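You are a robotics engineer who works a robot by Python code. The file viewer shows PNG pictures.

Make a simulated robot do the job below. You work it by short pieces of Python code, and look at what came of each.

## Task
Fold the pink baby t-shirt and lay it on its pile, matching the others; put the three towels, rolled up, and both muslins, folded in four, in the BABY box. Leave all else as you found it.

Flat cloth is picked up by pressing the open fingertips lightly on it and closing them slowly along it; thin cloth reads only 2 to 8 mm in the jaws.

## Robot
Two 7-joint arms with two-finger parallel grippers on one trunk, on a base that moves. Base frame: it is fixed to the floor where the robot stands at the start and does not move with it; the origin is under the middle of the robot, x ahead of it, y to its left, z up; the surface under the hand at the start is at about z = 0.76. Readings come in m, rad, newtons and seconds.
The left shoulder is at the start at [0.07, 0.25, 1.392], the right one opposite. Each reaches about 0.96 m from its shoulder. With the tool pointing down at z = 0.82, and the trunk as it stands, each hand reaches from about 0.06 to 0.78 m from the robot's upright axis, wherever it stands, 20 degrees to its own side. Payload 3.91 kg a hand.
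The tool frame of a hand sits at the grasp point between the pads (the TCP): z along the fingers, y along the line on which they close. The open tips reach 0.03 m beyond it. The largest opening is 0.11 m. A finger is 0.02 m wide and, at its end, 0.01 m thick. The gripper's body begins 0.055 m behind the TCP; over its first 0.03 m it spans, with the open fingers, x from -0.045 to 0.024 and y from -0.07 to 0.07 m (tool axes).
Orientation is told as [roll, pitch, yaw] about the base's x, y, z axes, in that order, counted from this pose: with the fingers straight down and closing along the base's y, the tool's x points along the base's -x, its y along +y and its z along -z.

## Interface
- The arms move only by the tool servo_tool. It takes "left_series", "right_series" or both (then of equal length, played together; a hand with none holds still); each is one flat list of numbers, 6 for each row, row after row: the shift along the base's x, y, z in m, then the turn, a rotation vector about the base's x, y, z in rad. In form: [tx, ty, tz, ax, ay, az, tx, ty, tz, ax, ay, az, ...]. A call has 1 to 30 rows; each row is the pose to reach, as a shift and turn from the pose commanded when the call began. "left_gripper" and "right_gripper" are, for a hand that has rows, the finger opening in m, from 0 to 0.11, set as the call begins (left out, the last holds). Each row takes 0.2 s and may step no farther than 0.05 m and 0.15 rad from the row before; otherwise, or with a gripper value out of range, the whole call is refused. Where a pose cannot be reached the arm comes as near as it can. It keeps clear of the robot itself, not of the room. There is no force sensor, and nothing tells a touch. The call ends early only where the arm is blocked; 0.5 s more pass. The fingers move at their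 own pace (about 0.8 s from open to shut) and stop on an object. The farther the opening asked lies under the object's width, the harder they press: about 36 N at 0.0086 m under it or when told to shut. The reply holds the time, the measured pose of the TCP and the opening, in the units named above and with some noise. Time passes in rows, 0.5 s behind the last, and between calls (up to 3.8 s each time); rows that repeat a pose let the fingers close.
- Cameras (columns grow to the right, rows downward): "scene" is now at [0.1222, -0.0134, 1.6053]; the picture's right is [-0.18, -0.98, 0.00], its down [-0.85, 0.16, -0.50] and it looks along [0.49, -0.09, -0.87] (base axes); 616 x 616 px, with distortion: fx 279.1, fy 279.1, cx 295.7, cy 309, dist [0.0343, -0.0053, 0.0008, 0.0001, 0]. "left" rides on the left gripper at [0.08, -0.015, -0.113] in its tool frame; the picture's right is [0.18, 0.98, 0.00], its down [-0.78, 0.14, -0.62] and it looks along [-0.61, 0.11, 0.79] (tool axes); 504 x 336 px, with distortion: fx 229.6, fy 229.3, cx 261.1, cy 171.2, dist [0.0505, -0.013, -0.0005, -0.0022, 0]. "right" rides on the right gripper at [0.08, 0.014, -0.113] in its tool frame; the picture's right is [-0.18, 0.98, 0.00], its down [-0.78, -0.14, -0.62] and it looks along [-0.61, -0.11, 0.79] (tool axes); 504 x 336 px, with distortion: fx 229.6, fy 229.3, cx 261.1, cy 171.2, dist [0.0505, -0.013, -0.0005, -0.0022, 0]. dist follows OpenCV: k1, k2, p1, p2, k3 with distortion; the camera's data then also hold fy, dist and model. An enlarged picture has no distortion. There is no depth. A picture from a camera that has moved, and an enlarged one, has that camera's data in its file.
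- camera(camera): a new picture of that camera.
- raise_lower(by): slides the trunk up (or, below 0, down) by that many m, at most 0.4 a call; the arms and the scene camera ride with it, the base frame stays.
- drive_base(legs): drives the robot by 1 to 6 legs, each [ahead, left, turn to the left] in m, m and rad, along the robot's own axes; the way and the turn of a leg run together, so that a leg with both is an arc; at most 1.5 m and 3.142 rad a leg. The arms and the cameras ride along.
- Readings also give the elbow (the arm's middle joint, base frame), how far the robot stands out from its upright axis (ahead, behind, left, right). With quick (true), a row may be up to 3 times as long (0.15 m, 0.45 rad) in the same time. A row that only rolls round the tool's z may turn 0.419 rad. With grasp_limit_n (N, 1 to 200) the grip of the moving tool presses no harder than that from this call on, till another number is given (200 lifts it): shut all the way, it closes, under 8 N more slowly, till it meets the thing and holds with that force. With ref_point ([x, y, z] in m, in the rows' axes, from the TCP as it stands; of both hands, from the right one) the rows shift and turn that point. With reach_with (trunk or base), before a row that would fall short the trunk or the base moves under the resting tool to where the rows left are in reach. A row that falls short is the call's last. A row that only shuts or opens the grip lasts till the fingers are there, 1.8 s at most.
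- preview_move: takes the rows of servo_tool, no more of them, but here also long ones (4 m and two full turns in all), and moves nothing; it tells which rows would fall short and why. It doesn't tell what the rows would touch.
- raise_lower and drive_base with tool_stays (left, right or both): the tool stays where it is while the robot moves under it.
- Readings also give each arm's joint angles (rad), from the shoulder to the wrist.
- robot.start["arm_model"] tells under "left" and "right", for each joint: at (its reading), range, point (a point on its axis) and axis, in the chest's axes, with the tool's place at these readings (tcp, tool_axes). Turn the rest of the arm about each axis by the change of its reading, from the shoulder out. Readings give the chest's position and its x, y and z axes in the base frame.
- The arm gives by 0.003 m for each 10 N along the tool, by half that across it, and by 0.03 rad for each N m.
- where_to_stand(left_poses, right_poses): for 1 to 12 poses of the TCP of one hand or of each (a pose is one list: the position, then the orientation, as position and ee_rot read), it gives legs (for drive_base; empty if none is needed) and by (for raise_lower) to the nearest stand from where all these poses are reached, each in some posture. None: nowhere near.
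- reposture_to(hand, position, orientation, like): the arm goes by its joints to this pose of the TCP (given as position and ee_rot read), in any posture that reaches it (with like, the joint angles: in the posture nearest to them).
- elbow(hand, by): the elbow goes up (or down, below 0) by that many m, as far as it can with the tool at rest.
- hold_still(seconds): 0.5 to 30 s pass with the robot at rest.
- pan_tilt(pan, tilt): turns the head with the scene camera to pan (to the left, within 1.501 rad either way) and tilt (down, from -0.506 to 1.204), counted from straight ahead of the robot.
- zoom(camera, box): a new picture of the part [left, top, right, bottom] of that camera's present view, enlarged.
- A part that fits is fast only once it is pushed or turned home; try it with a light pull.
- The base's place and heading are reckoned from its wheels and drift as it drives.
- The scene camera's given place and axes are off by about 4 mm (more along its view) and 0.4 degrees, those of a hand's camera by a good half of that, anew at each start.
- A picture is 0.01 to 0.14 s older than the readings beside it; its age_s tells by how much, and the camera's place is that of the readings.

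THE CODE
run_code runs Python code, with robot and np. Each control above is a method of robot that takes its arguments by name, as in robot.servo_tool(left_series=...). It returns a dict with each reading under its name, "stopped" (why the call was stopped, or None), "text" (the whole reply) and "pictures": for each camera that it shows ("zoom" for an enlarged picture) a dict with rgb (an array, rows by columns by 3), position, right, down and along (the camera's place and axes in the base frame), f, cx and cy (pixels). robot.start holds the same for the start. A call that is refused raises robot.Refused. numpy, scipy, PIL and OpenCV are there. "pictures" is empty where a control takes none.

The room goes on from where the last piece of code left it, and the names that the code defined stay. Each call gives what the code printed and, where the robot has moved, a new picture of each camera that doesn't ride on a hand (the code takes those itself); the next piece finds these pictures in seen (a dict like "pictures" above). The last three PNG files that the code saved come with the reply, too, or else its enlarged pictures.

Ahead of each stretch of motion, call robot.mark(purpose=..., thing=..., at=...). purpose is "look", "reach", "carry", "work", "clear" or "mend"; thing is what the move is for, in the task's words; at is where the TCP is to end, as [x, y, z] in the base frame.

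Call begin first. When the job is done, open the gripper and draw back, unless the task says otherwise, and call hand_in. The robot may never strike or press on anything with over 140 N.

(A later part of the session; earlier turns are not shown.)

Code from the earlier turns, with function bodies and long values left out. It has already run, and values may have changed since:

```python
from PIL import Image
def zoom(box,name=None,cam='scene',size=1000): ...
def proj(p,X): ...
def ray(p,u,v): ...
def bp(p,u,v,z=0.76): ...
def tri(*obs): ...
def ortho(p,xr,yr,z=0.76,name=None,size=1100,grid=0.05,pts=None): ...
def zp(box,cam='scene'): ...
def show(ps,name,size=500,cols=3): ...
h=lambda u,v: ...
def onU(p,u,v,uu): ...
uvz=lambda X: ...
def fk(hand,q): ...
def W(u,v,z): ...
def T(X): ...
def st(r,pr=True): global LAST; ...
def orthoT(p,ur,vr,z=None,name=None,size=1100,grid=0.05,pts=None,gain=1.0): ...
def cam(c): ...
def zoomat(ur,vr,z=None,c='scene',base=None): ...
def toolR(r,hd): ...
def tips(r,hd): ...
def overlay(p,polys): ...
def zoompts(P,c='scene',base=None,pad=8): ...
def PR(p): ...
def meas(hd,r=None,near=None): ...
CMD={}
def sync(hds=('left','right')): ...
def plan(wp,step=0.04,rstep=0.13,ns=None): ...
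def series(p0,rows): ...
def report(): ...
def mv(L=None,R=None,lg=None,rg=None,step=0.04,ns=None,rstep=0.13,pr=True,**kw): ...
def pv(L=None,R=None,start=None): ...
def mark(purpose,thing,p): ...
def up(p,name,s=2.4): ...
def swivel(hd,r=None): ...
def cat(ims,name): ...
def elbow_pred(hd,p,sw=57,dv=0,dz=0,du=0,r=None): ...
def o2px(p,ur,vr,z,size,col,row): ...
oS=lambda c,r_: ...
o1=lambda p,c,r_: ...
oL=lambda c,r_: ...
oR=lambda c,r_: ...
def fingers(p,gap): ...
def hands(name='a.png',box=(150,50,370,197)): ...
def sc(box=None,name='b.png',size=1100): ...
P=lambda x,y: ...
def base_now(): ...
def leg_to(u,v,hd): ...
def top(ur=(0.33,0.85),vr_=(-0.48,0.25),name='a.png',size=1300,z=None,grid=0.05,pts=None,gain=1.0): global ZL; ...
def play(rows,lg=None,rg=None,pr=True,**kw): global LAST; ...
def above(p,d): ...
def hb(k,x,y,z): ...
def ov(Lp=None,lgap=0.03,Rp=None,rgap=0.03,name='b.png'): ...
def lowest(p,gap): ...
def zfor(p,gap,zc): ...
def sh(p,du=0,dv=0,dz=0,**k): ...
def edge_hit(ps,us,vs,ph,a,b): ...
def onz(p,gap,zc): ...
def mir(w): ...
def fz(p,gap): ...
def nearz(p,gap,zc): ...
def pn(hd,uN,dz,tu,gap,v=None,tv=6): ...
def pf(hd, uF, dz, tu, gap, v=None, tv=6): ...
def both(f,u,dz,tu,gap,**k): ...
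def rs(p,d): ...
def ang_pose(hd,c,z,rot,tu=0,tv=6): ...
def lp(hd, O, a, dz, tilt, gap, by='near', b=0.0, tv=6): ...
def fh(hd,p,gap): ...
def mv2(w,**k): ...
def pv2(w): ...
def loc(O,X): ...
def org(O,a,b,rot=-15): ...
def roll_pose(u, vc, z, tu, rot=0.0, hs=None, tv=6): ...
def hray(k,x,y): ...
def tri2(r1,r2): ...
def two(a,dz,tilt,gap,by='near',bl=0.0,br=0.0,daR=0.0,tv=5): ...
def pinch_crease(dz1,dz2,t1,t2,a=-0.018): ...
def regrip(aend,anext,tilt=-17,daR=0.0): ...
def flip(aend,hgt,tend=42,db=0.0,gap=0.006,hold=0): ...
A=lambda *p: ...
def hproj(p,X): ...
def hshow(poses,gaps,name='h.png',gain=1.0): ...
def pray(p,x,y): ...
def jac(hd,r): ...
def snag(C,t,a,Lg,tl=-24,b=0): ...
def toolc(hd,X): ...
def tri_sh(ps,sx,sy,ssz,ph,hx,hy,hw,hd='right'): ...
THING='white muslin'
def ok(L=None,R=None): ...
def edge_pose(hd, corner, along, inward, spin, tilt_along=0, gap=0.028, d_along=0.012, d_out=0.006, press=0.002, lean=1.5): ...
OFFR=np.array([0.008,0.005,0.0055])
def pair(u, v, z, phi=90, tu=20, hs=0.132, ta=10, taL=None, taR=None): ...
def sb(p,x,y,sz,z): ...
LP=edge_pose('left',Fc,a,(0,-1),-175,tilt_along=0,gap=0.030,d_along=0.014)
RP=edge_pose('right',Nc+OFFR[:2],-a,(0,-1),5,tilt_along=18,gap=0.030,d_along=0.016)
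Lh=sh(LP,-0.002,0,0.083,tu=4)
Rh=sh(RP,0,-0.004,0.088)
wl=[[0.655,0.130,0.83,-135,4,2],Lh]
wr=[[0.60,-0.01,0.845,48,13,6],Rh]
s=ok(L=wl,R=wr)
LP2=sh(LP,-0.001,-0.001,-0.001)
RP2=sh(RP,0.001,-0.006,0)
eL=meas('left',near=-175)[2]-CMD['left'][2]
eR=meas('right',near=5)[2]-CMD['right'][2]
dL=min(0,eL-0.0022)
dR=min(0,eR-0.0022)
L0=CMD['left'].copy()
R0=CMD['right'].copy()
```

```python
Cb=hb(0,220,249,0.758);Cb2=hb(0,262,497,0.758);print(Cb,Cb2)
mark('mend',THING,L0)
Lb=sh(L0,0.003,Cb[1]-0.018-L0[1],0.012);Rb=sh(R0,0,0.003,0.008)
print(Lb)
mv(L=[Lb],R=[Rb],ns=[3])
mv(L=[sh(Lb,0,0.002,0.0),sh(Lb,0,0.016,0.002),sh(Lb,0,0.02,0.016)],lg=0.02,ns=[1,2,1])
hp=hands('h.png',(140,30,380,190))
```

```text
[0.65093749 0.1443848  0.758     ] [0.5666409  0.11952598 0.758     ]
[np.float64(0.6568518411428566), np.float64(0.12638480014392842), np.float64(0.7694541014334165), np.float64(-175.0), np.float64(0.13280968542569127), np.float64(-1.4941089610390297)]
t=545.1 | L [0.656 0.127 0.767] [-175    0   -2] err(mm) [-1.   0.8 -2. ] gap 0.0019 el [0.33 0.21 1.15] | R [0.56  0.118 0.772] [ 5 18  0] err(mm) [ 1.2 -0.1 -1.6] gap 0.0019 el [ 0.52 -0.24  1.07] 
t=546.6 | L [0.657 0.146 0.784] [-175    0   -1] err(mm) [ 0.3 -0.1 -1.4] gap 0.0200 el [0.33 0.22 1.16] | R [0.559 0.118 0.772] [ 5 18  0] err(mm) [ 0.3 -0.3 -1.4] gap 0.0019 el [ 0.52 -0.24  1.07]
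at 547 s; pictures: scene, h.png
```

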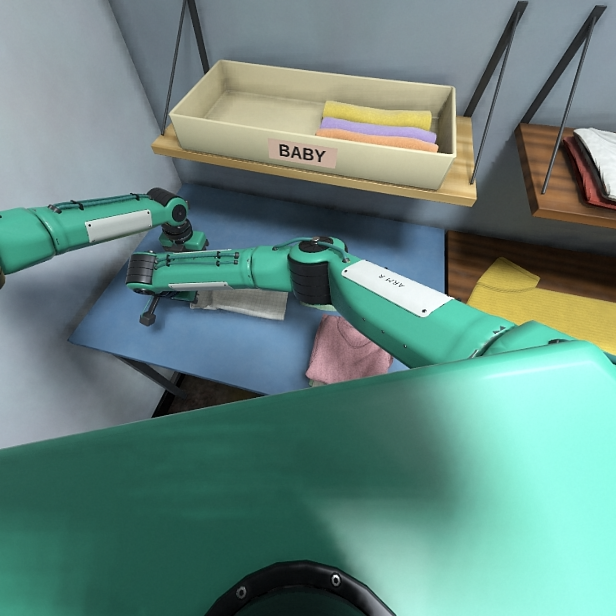

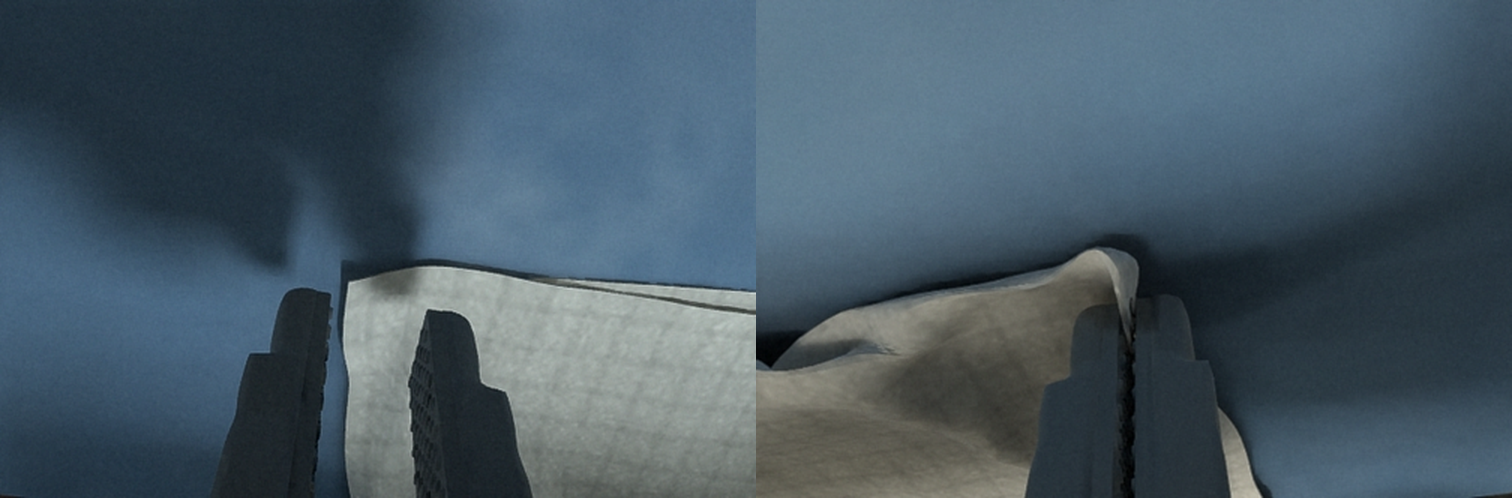

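```python
print(hb(0,347,283,0.764),hb(0,345,470,0.762),hb(0,440,266,0.763))
pl_=zp((215,105,305,165),'left');Image.fromarray(np.clip(pl_['rgb']*1.8,0,255).astype(np.uint8)).resize((900,600),Image.LANCZOS).save('a.png')
Fc=np.array([0.652,0.148]);a=np.array([-1,-0.1])
LP=edge_pose('left',Fc,a,(0,-1),-174,tilt_along=0,gap=0.034,d_along=0.010,d_out=0.005,lean=4.5,press=0.0035)
print(LP,[np.round(f[:,2].min(),4) for f in fingers(LP,0.034)],ok(L=[LP]))
hshow([LP,None],[0.034,0],gain=1.3)
```

```text
[0.65908486 0.15577877 0.764     ] [0.59986453 0.14213781 0.762     ] [0.66840974 0.13524128 0.763     ]
[ 6.43243673e-01  1.35064517e-01  7.58116166e-01 -1.74000000e+02
  4.47766736e-01 -4.47766736e+00] [np.float64(0.7594), np.float64(0.756)] OK
at 547 s; pictures: scene, a.png, h.png
```

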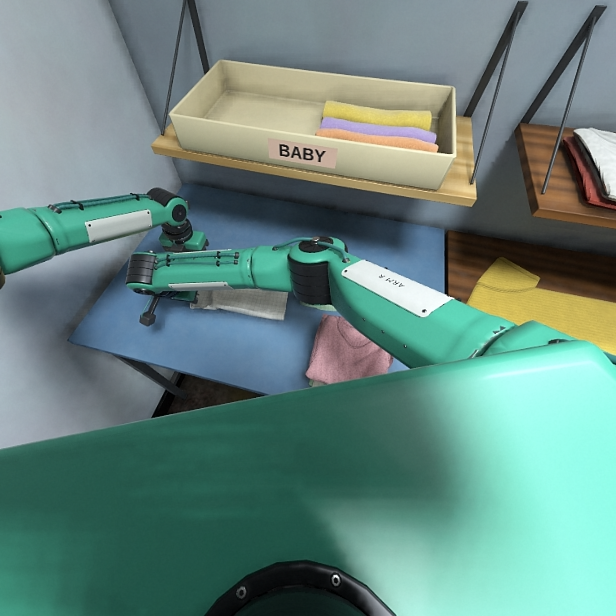

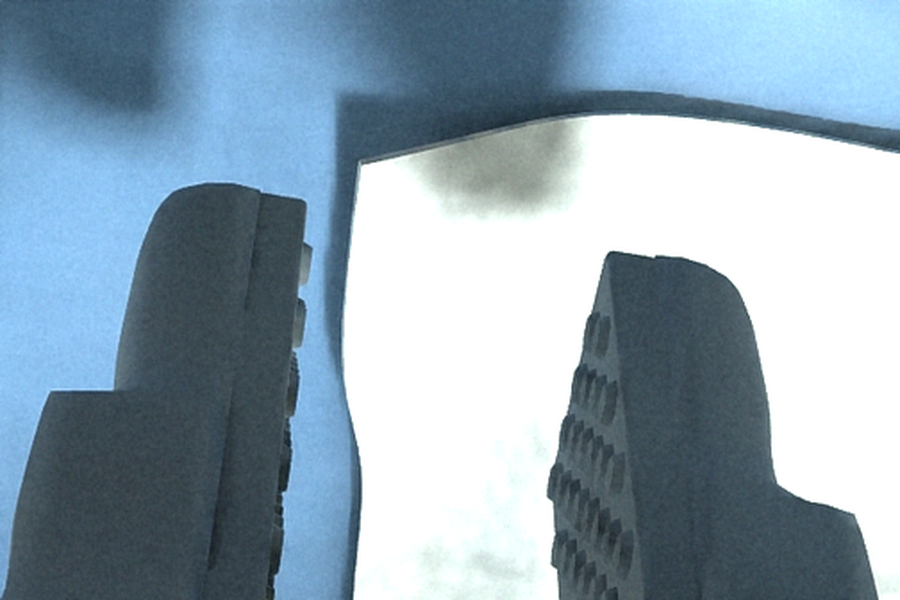

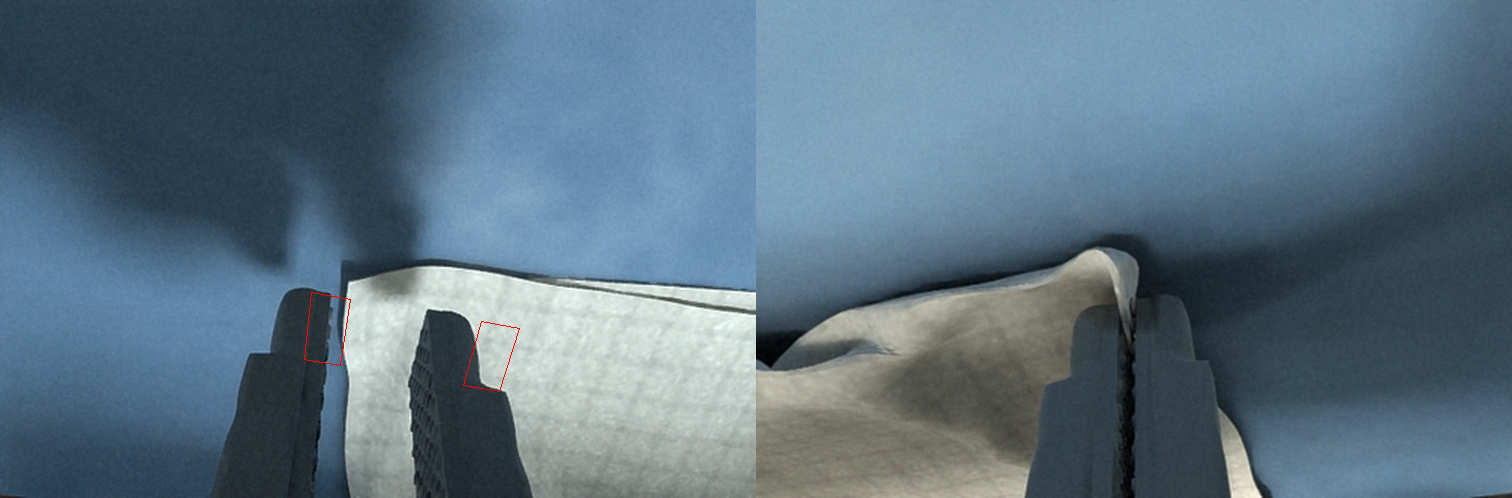

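```python
Fc=np.array([0.655,0.155]);a=np.array([-1,-0.16])
LP=edge_pose('left',Fc,a,(0,-1),-171,tilt_along=0,gap=0.040,d_along=0.011,d_out=0.004,lean=3.6,press=0.0035)
print(LP,[np.round(f[:,2].min(),4) for f in fingers(LP,0.04)])
mv(L=[sh(LP,0.002,0.001,0.014),LP],lg=0.040,ns=[2,2])
mv(L=[sh(LP,0,0,-0.0005)],lg=0,ns=[4],grasp_limit_n=25)
L0=CMD['left'].copy();R0=CMD['right'].copy()
mark('work',THING,sh(L0,0.03,-0.25,0.02))
mv(L=[sh(L0,0.002,-0.007,0.015),sh(L0,0.006,-0.028,0.042)],R=[sh(R0,0.001,-0.005,0.010),sh(R0,0.003,-0.022,0.034)],ns=[1,2])
hp=hands('h.png',(140,30,380,190))
```

```text
[ 6.46666001e-01  1.37463054e-01  7.57880756e-01 -1.71000000e+02
  5.68765804e-01 -3.55478627e+00] [np.float64(0.7591), np.float64(0.756)]
t=547.7 | L [0.647 0.138 0.76 ] [-171    1   -3] err(mm) [0.6 0.4 2. ] gap 0.0396 el [0.32 0.22 1.15] | R [0.559 0.118 0.773] [ 5 18  0] err(mm) [-0.1 -0.4 -0.9] gap 0.0019 el [ 0.52 -0.24  1.07] 
t=550.1 | L [0.648 0.137 0.76 ] [-171    1   -4] err(mm) [ 0.9 -0.1  2.4] gap 0.0022 el [0.32 0.22 1.14] | R [0.559 0.118 0.773] [ 5 18  0] err(mm) [ 0.1 -0.3 -1.1] gap 0.0019 el [ 0.52 -0.24  1.07] 
t=551.2 | L [0.653 0.11  0.799] [-171    1   -4] err(mm) [ 0.2  0.4 -0.2] gap 0.0022 el [0.32 0.23 1.17] | R [0.562 0.097 0.808] [ 5 18  0] err(mm) [ 0.7  0.3 -0.3] gap 0.0019 el [ 0.55 -0.27  1.08]
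at 551 s; pictures: scene, h.png
```

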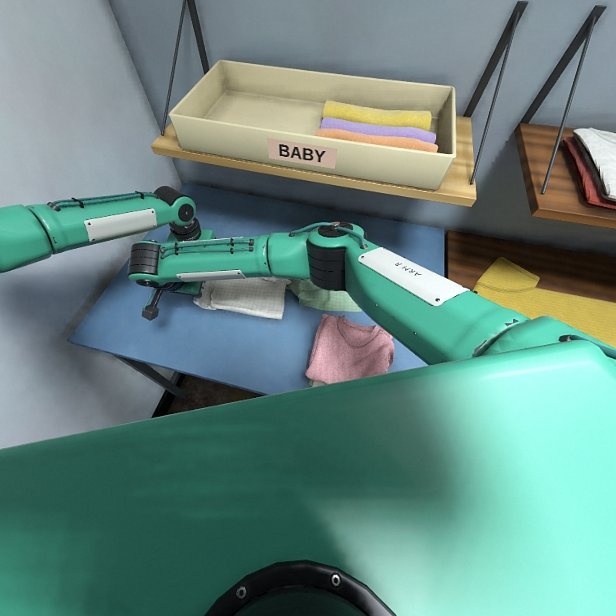

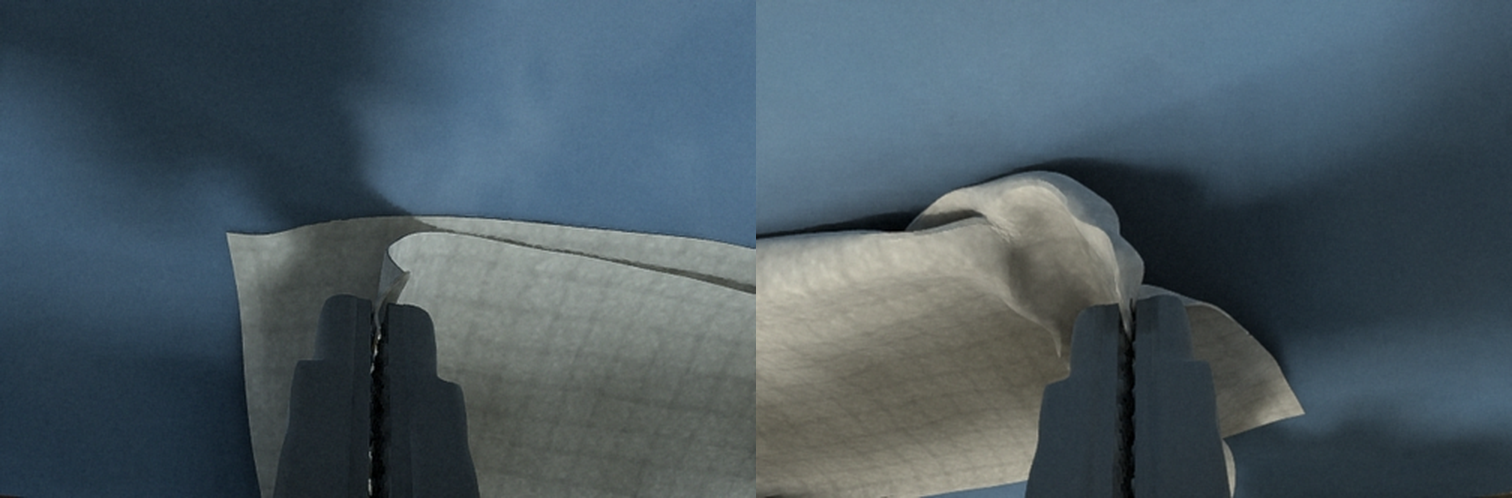

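```python
print(hb(0,227,233,0.758),hb(0,256,497,0.758),hb(0,400,216,0.758),hb(0,750,248,0.758))
print(hb(1,1305,413,0.763))
pl_=robot.camera(camera='left')['pictures']['left']
orthoT(pl_,(0.52,0.74),(-0.16,0.18),z=0.758,name='o.png',size=1100,grid=0.02,gain=1.5)
```

```text
[0.64903547 0.14882731 0.758     ] [0.56128438 0.12052578 0.758     ] [0.66692705 0.10803179 0.758     ] [0.68800705 0.01373154 0.758     ]
[0.66005934 0.15007127 0.763     ]
at 551 s; pictures: o.png
```

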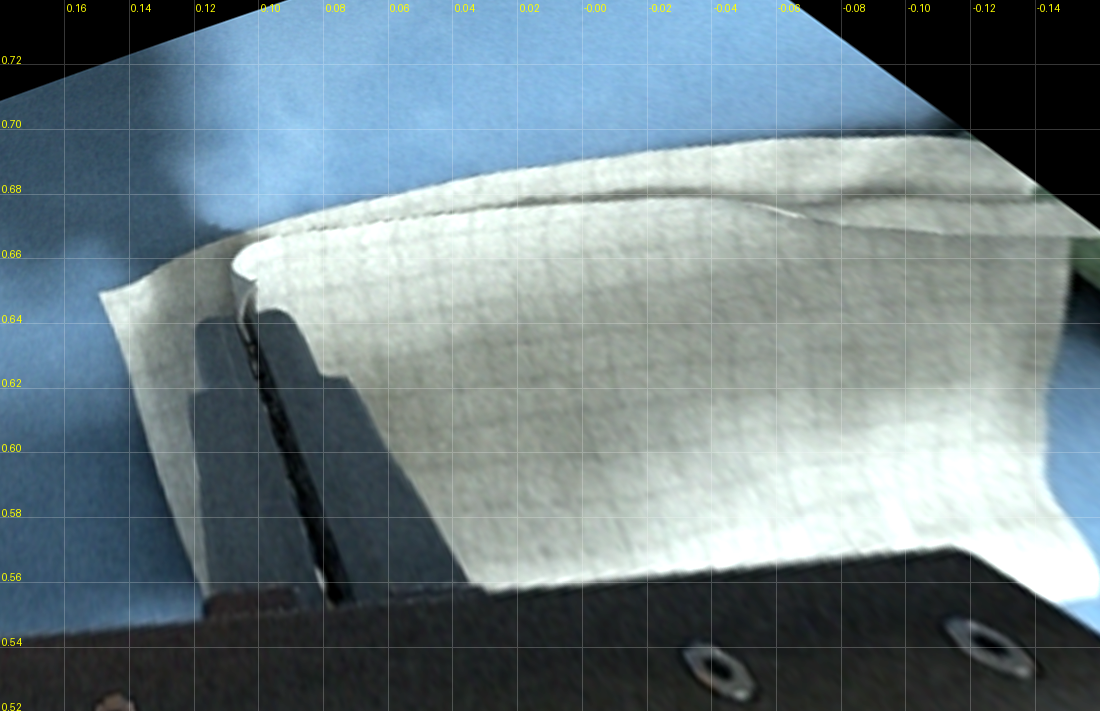

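```python
mark('mend',THING,L0)
Lb=sh(L0,0.008,0.118-L0[1],0.013,tv=-1,sp=-174);Rb=sh(R0,0,0.0,0.0)
mv(L=[Lb],R=[Rb],ns=[3],pr=False)
mv(L=[sh(Lb,0,0.002,0.0),sh(Lb,0,0.020,0.001),sh(Lb,0,0.024,0.014)],lg=0.02,ns=[1,2,1])
hp=hands('h.png',(140,30,380,190))
```

```text
t=553.5 | L [0.655 0.142 0.784] [-174    1   -1] err(mm) [-0.1  0.2 -0.2] gap 0.0200 el [0.32 0.22 1.16] | R [0.559 0.119 0.773] [ 5 18  0] err(mm) [ 0.1  0.2 -0.9] gap 0.0019 el [ 0.52 -0.24  1.07]
at 553 s; pictures: scene, h.png
```

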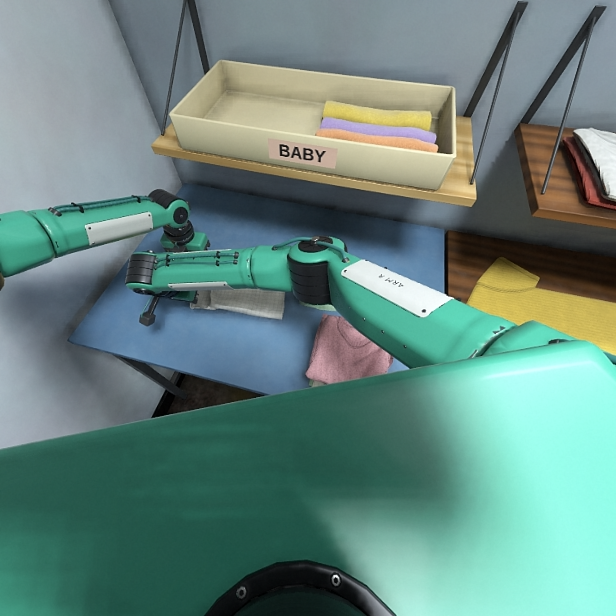

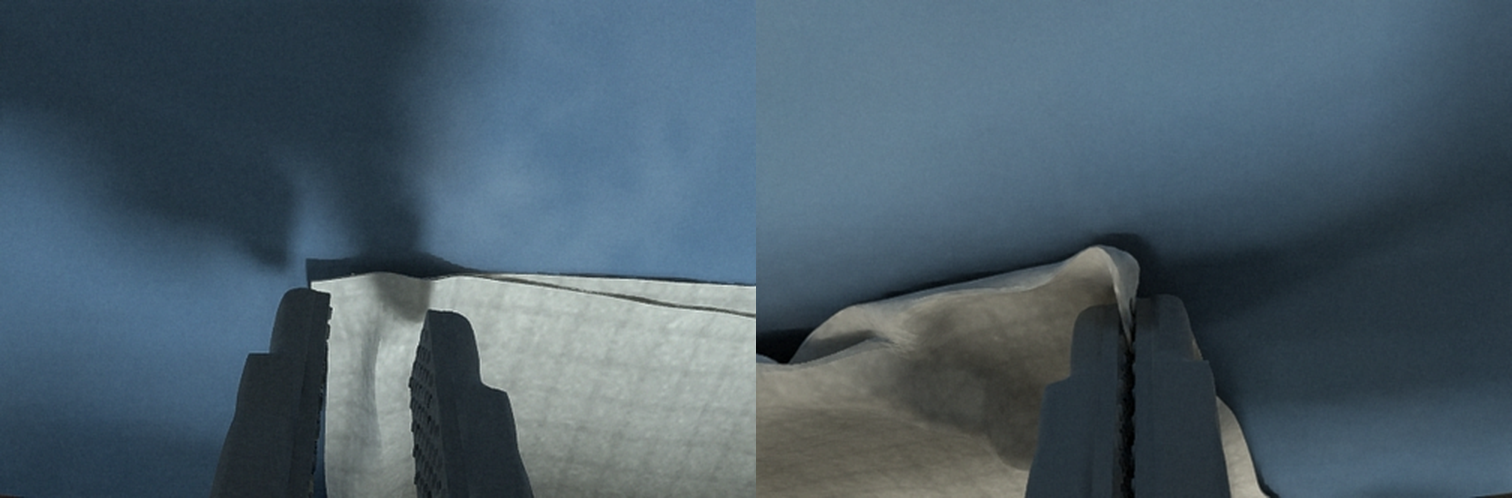

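```python
print(hb(0,311,282,0.764))
Fc=np.array([0.650,0.148]);a=np.array([-1,-0.2])
LP=edge_pose('left',Fc,a,(0,-1),-169,tilt_along=0,gap=0.040,d_along=0.012,d_out=-0.007,lean=0.3,press=0.003)
print(LP,[np.round(f[:,2].min(),4) for f in fingers(LP,0.04)])
mv(L=[sh(LP,0.002,0.002,0.018),LP],lg=0.040,ns=[2,2])
mv(L=[sh(LP,0,0,-0.0005)],lg=0,ns=[4],grasp_limit_n=22)
hp=hands('a.png',(170,60,350,180))
L0=CMD['left'].copy();R0=CMD['right'].copy()
mark('work',THING,sh(L0,0.03,-0.25,0.02))
mv(L=[sh(L0,0.002,-0.005,0.015),sh(L0,0.008,-0.022,0.042)],R=[sh(R0,0.001,-0.006,0.012),sh(R0,0.003,-0.024,0.040)],ns=[1,2])
hp=hands('h.png',(140,30,380,190))
```

```text
[0.65490423 0.16012186 0.764     ]
[ 6.43528168e-01  1.19170928e-01  7.56657332e-01 -1.69000000e+02
  5.88348405e-02 -2.94174203e-01] [np.float64(0.7568), np.float64(0.7565)]
t=554.7 | L [0.644 0.119 0.76 ] [-169    0    0] err(mm) [0.8 0.2 3.6] gap 0.0400 el [0.33 0.22 1.15] | R [0.558 0.118 0.773] [ 5 18  0] err(mm) [-0.2 -0.3 -0.4] gap 0.0019 el [ 0.52 -0.24  1.07] 
t=557.4 | L [0.645 0.118 0.76 ] [-169    0    0] err(mm) [ 1.1 -0.9  4. ] gap 0.0022 el [0.33 0.22 1.15] | R [0.559 0.118 0.773] [ 5 18  0] err(mm) [-0.  -0.1 -0.6] gap 0.0019 el [ 0.52 -0.24  1.07] 
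t=558.5 | L [0.651 0.097 0.797] [-169    0    0] err(mm) [-0.4  0.  -0.9] gap 0.0022 el [0.33 0.22 1.17] | R [0.563 0.094 0.814] [ 5 18  0] err(mm) [ 1.1 -0.2 -0.4] gap 0.0019 el [ 0.56 -0.27  1.08]
at 559 s; pictures: scene, a.png, h.png
```

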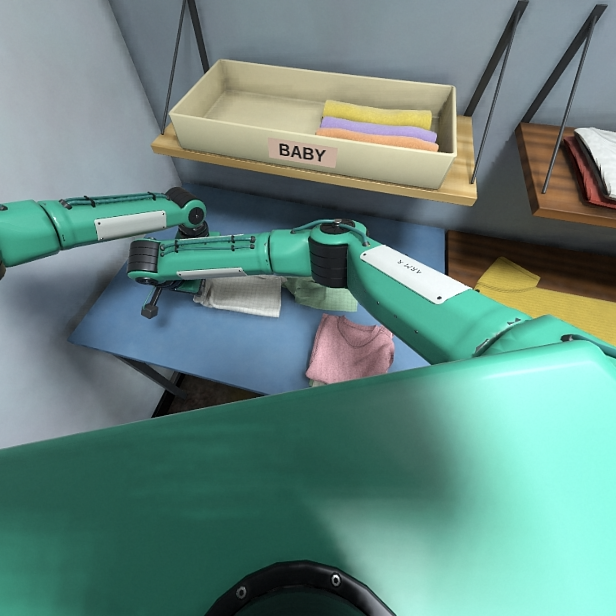

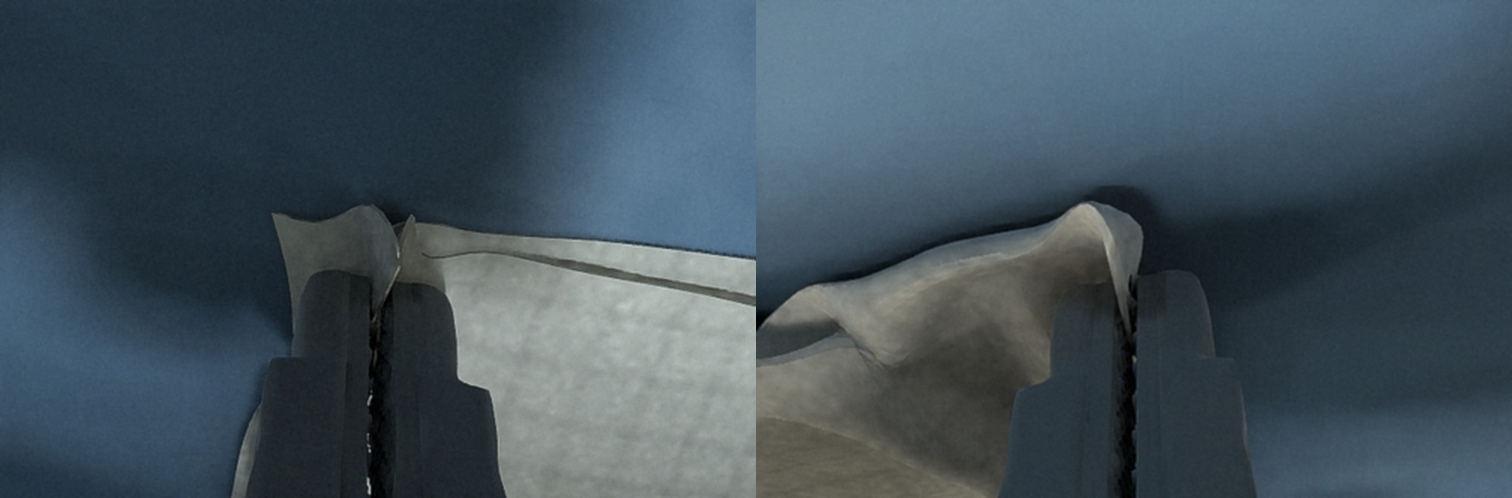

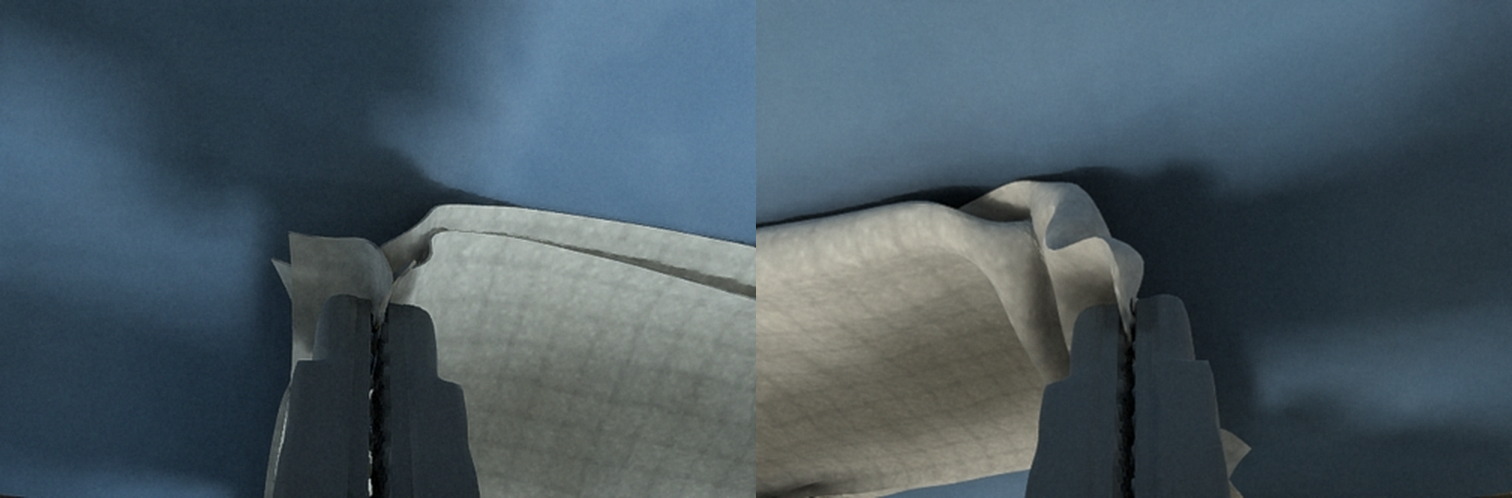

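```python
pl_=robot.camera(camera='left')['pictures']['left'];pr_=robot.camera(camera='right')['pictures']['right']
a1=orthoT(pl_,(0.50,0.74),(-0.20,0.18),z=0.760,size=900,grid=0.02,gain=1.5)[0]
a2=orthoT(pr_,(0.50,0.74),(-0.20,0.18),z=0.765,size=900,grid=0.02,gain=1.3)[0]
cat([a1,a2],'o.png')
top((0.48,0.80),(-0.3,0.2),name='t.png',size=1100,z=0.762)
```

```text
at 559 s; pictures: o.png, t.png
```

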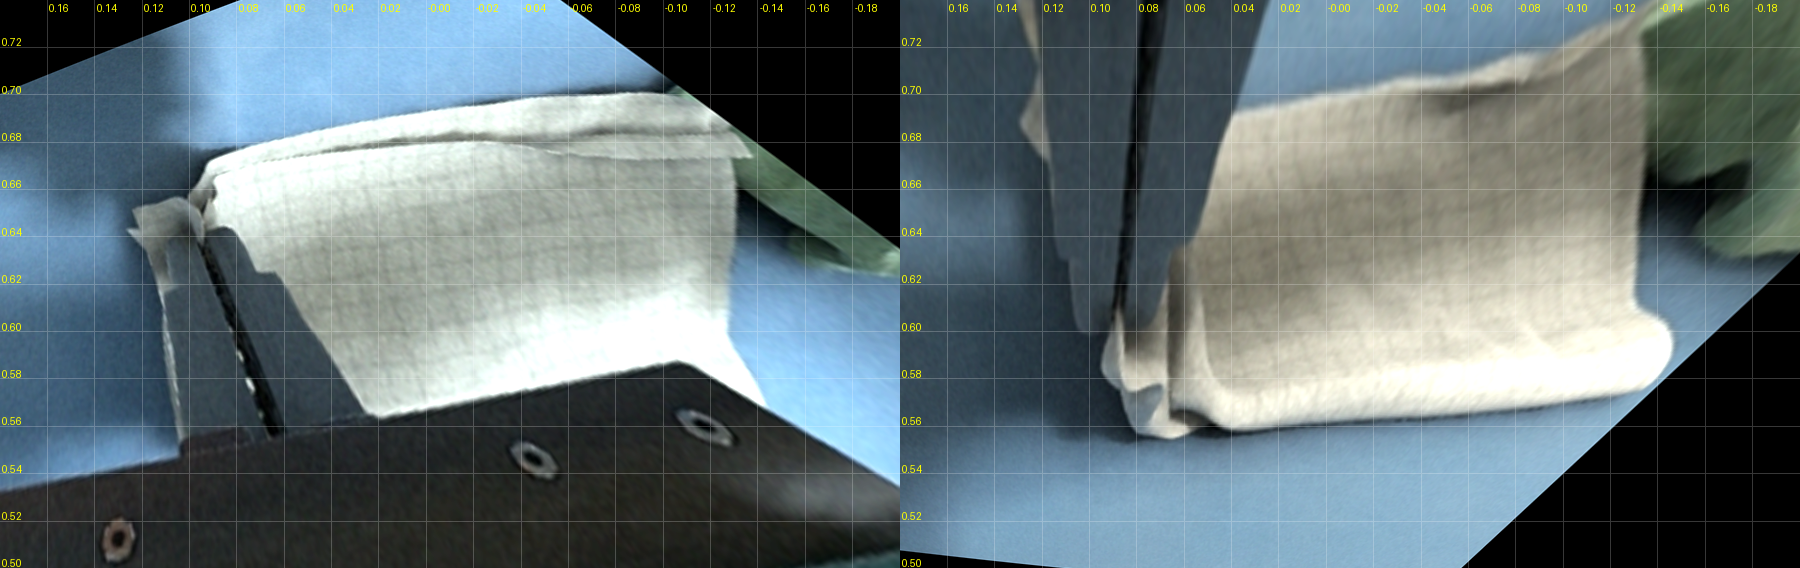

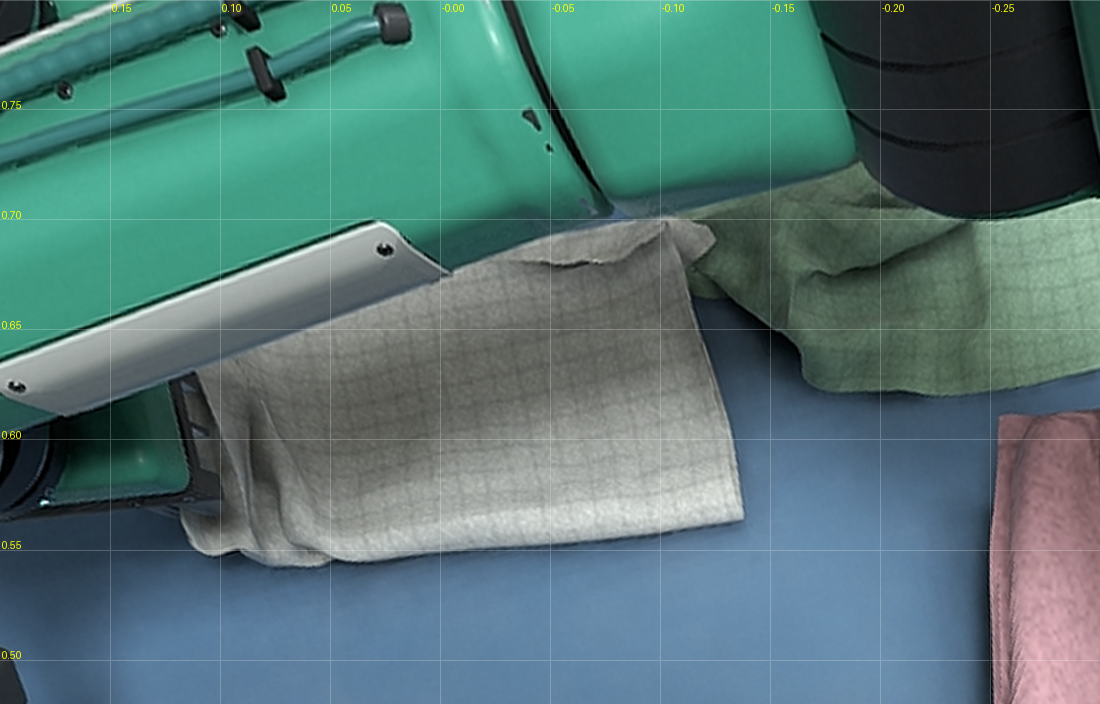

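```python
wl=[[0.658,0.060,0.828,-172,1,0],[0.664,0.018,0.850,-174,2,6],[0.671,-0.025,0.828,-175,2,16],[0.676,-0.056,0.800,-176,1,24]]
wr=[[0.568,0.055,0.848,5,19,0],[0.573,0.008,0.875,5,21,6],[0.579,-0.045,0.842,5,21,16],[0.584,-0.088,0.802,5,20,24]]
s=ok(L=wl,R=wr);print(s);assert s=='OK'
mark('work',THING,wl[-1])
mv(L=wl,R=wr,step=0.025)
top((0.48,0.80),(-0.3,0.2),name='t.png',size=1100,z=0.765)
hp=hands('h.png',(110,10,410,210))
```

```text
OK
t=561.4 | L [ 0.674 -0.061  0.799] [-176    0   24] err(mm) [-2.1 -5.  -0.6] gap 0.0022 el [0.43 0.07 1.18] | R [ 0.588 -0.088  0.803] [ 5 21 24] err(mm) [4.2 0.1 1.2] gap 0.0019 el [ 0.64 -0.52  1.05]
at 561 s; pictures: scene, t.png, h.png
```

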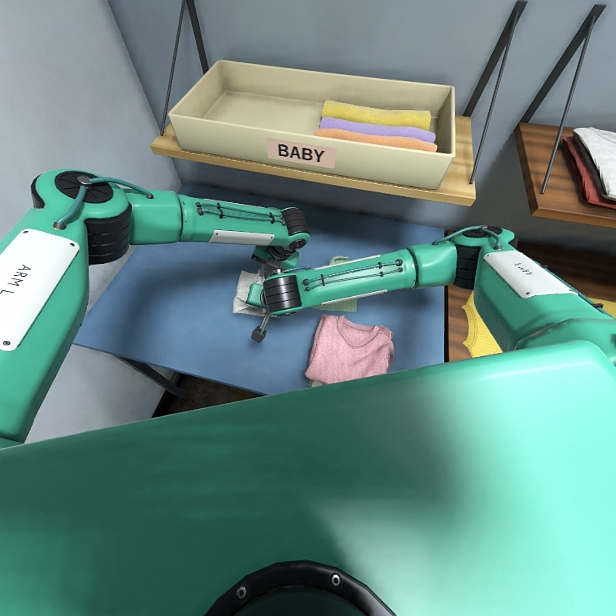

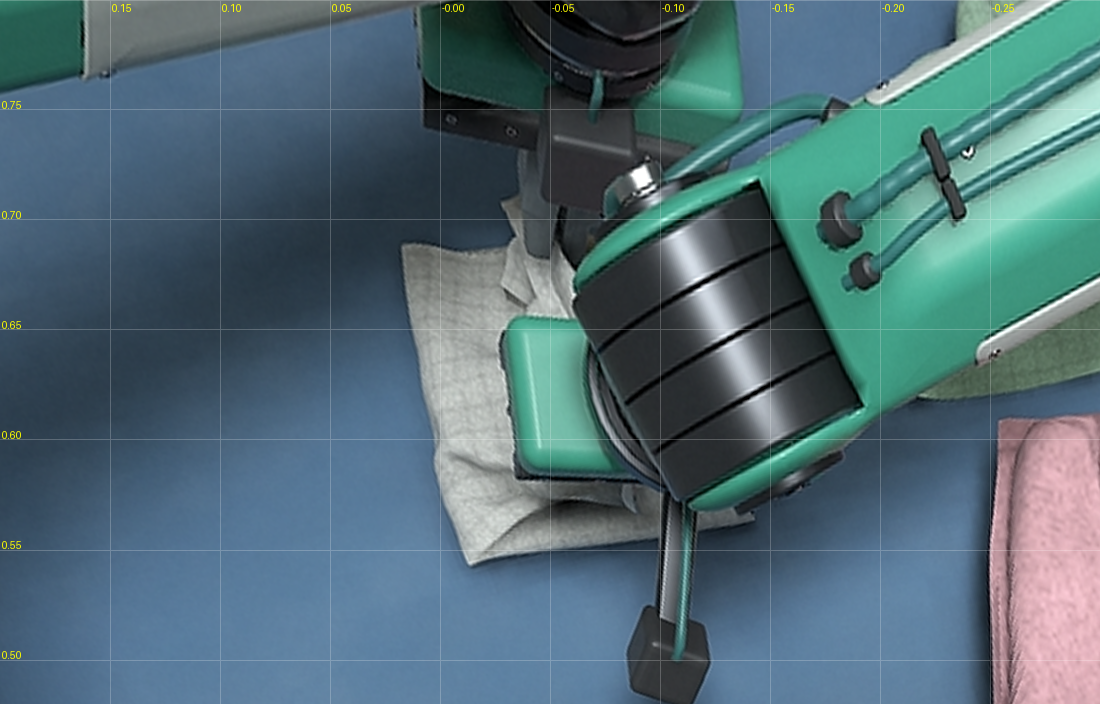

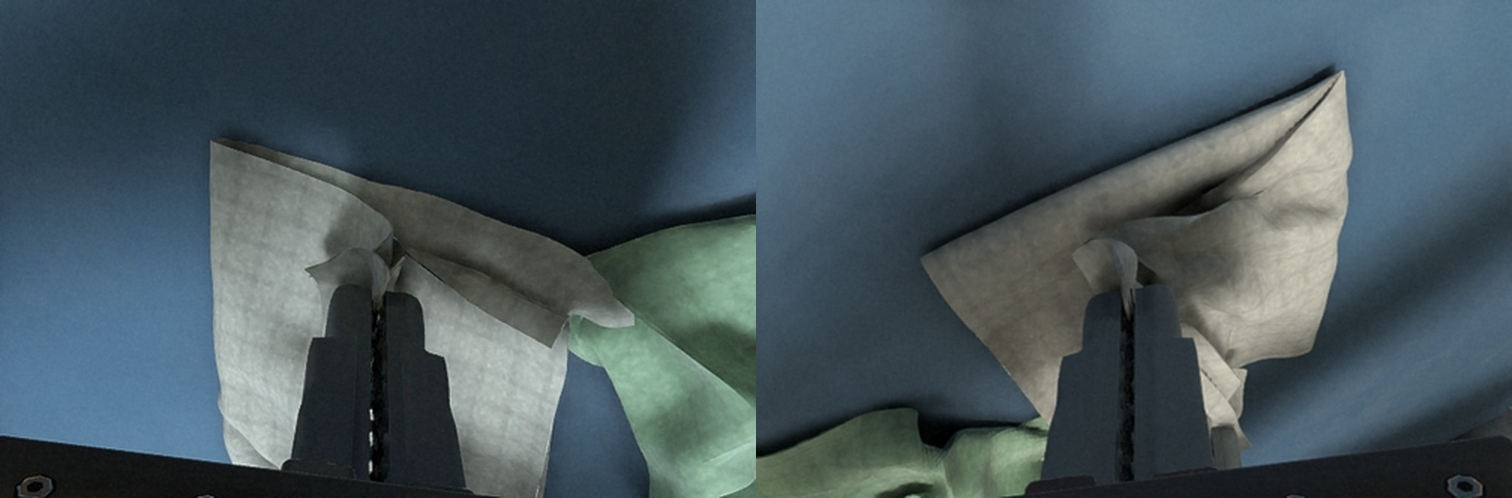

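```python
Le=np.array([0.676,-0.074,0.778,-175,1,8]);Re=np.array([0.588,-0.114,0.782,5,18,6])
s=ok(L=[Le],R=[Re]);print(s);assert s=='OK'
mv(L=[Le],R=[Re],step=0.012)
hp=hands('a.png',(110,10,410,210))
mv(L=[sh(Le,0,0.006,0.003,tv=3)],R=[sh(Re,0,0.002,0.002,tv=2)],lg=0.05,rg=0.03,ns=[3])
hp=hands('h.png',(110,10,410,210))
```

```text
OK
t=562.4 | L [ 0.674 -0.078  0.777] [-175    1    8] err(mm) [-2.3 -3.8 -0.6] gap 0.0022 el [0.41 0.11 1.16] | R [ 0.591 -0.112  0.783] [ 5 18  7] err(mm) [3.3 1.5 1.1] gap 0.0019 el [ 0.65 -0.48  1.07] 
t=564.2 | L [ 0.676 -0.068  0.78 ] [-175    1    3] err(mm) [ 0.3  0.4 -0.7] gap 0.0496 el [0.4  0.13 1.16] | R [ 0.588 -0.112  0.783] [ 5 18  2] err(mm) [ 0.2 -0.4 -0.9] gap 0.0300 el [ 0.64 -0.46  1.07]
at 564 s; pictures: scene, a.png, h.png
```

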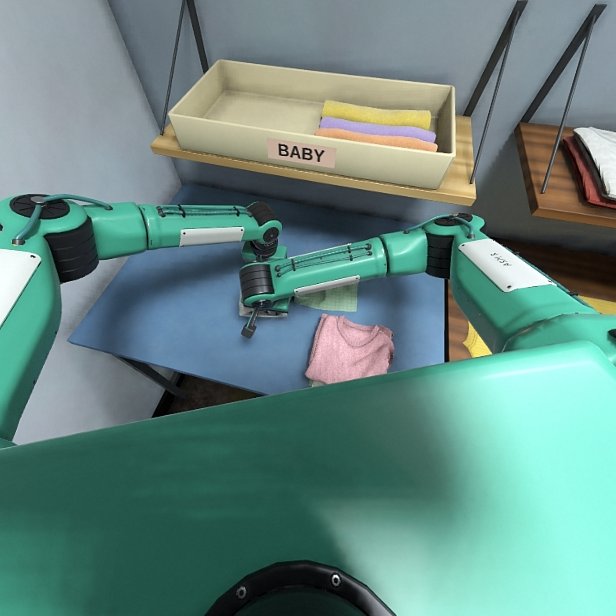

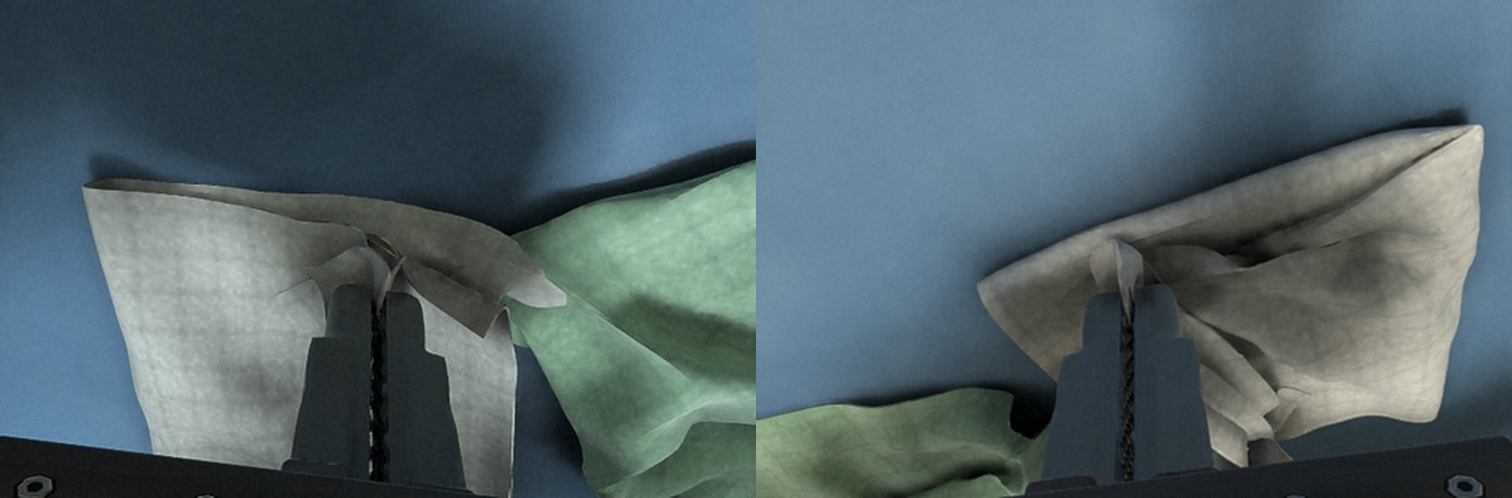

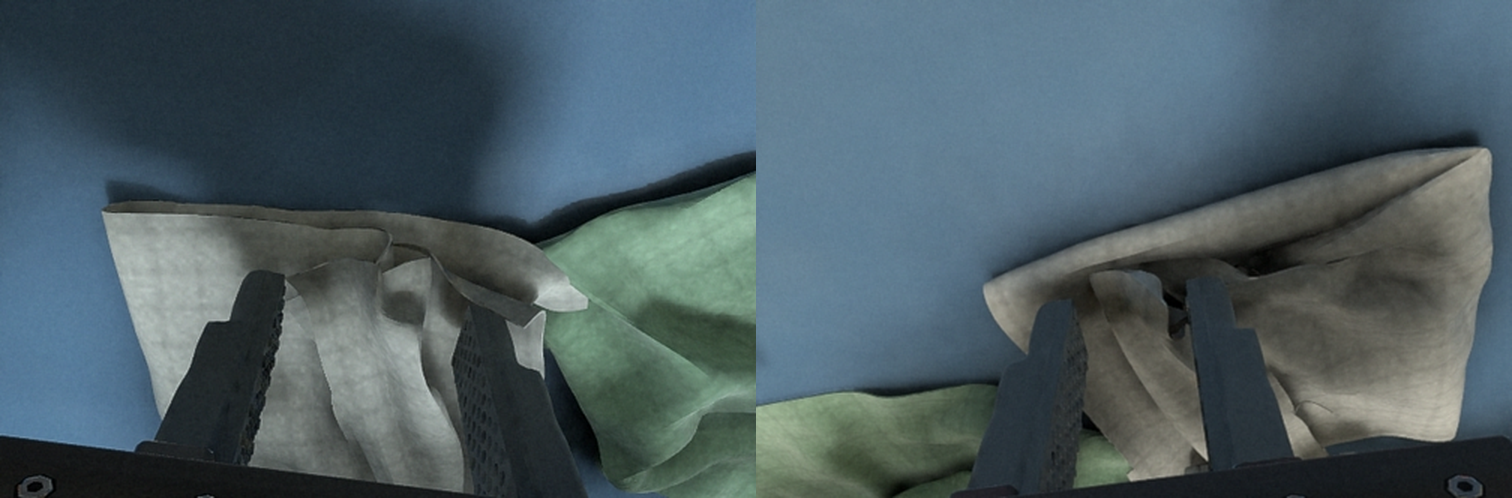

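```python
pl_=zp((200,90,350,200),'left');pr_=zp((190,90,340,200),'right')
cat([Image.fromarray(np.clip(p['rgb']*1.7,0,255).astype(np.uint8)).resize((900,600),Image.LANCZOS) for p in (pl_,pr_)],'h.png')
```

```text
at 564 s; pictures: h.png
```

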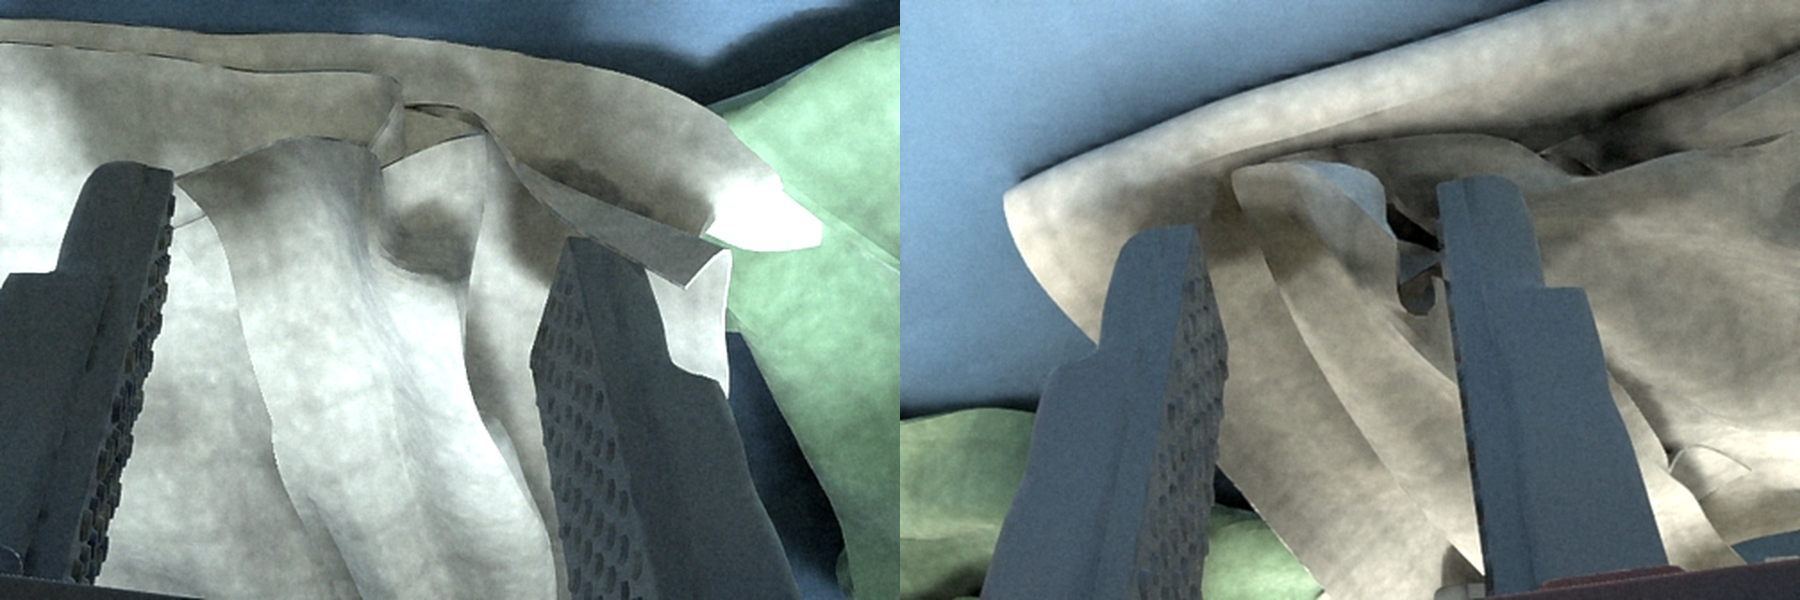

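```python
def tri_hh(pl,lx,ly,pr,rx,ry,w=900,h=600):
    o,d=pray(pr,rx*pr['rgb'].shape[1]/w,ry*pr['rgb'].shape[0]/h)
    return tri2(pray(pl,lx*pl['rgb'].shape[1]/w,ly*pl['rgb'].shape[0]/h),(o-OFFR,d))
print(tri_hh(pl_,172,229,pr_,852,468))
print(tri_hh(pl_,175,180,pr_,852,468))
print(tri_hh(pl_,175,180,pr_,790,447))
for z in (0.765,0.775,0.785):
    k=pl_['rgb'].shape[1]/900
    print(z,[np.round(T(bp(pl_,x*k,y*k,z)),3) for x,y in((175,180),(172,229),(275,440),(485,135),(465,350),(822,240),(730,250))])
print([np.round(T(x),3) for x in fingers(CMD['left'],0.05).reshape(-1,3)])
```

```text
(array([ 0.6655, -0.0402,  0.762 ]), 0.0042)
(array([ 0.6712, -0.0386,  0.7585]), 0.0034)
(array([ 0.6701, -0.0439,  0.7534]), 0.015)
0.765 [array([ 0.674, -0.038,  0.765]), array([ 0.666, -0.038,  0.765]), array([ 0.634, -0.061,  0.765]), array([ 0.692, -0.077,  0.765]), array([ 0.659, -0.084,  0.765]), array([ 0.69 , -0.126,  0.765]), array([ 0.685, -0.115,  0.765])]
0.775 [array([ 0.679, -0.039,  0.775]), array([ 0.672, -0.039,  0.775]), array([ 0.642, -0.06 ,  0.775]), array([ 0.696, -0.075,  0.775]), array([ 0.665, -0.082,  0.775]), array([ 0.694, -0.121,  0.775]), array([ 0.689, -0.111,  0.775])]
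0.785 [array([ 0.684, -0.039,  0.785]), array([ 0.677, -0.04 ,  0.785]), array([ 0.649, -0.059,  0.785]), array([ 0.699, -0.073,  0.785]), array([ 0.671, -0.08 ,  0.785]), array([ 0.698, -0.117,  0.785]), array([ 0.694, -0.107,  0.785])]
[array([ 0.668, -0.094,  0.78 ]), array([ 0.688, -0.092,  0.78 ]), array([ 0.689, -0.102,  0.779]), array([ 0.669, -0.104,  0.779]), array([ 0.664, -0.044,  0.782]), array([ 0.684, -0.042,  0.782]), array([ 0.683, -0.032,  0.783]), array([ 0.663, -0.034,  0.783])]
at 564 s; pictures: none, as the robot has not moved
```

```python
def iron(P,gaps,dirv,lim=30):
    # P: dict hand->pose (pressed, at gaps[0]); the pinning finger stays, the other strokes along dirv[hand]
    for i in range(1,len(next(iter(gaps.values())))):
        a={}
        for h,k,g in(('left','L','lg'),('right','R','rg')):
            if h in P:
                d=(gaps[h][i]-gaps[h][0])/2*np.array(dirv[h]);a[k]=[sh(P[h],d[0],d[1],0)];a[g]=gaps[h][i]
        mv(ns=[1],pr=False,**a)
    report()
Li=np.array(onz([0.667,-0.041,0,-176,1,-0.3],0.012,0.7578));Ri=np.array(onz([0.592,-0.068,0,5,18,-0.3],0.012,0.7628))
s=ok(L=[sh(Li,0,0,0.025),Li],R=[sh(Ri,0,0,0.028),Ri]);print(s);assert s=='OK'
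mark('work',THING,sh(Li,0,-0.035,0))
mv(L=[sh(CMD['left'],0,0.004,0.012),sh(Li,0,-0.002,0.026),Li],R=[sh(CMD['right'],0,0.006,0.014),sh(Ri,0,-0.003,0.028),Ri],lg=0.012,rg=0.012,ns=[1,2,3])
hp=hands('a.png',(110,10,410,210))
iron({'left':Li,'right':Ri},{'left':[0.012,0.03,0.048,0.066,0.086],'right':[0.012,0.028,0.044,0.06,0.074]},{'left':(0.07,-1),'right':(0.087,-1)})
hp=hands('h.png',(90,10,430,236))
```

```text
OK
t=565.9 | L [ 0.667 -0.042  0.763] [-176    1    0] err(mm) [ 0.2 -0.9  2.4] gap 0.0115 el [0.38 0.15 1.14] | R [ 0.592 -0.067  0.771] [ 5 18  0] err(mm) [0.  1.3 2.4] gap 0.0126 el [ 0.63 -0.41  1.06] 
t=569.2 | L [ 0.67  -0.076  0.763] [-176    1    0] err(mm) [-0.   2.   2.7] gap 0.0858 el [0.4  0.13 1.14] | R [ 0.596 -0.097  0.771] [ 5 18  0] err(mm) [0.9 1.8 2.7] gap 0.0740 el [ 0.64 -0.44  1.06]
at 569 s; pictures: scene, a.png, h.png
```

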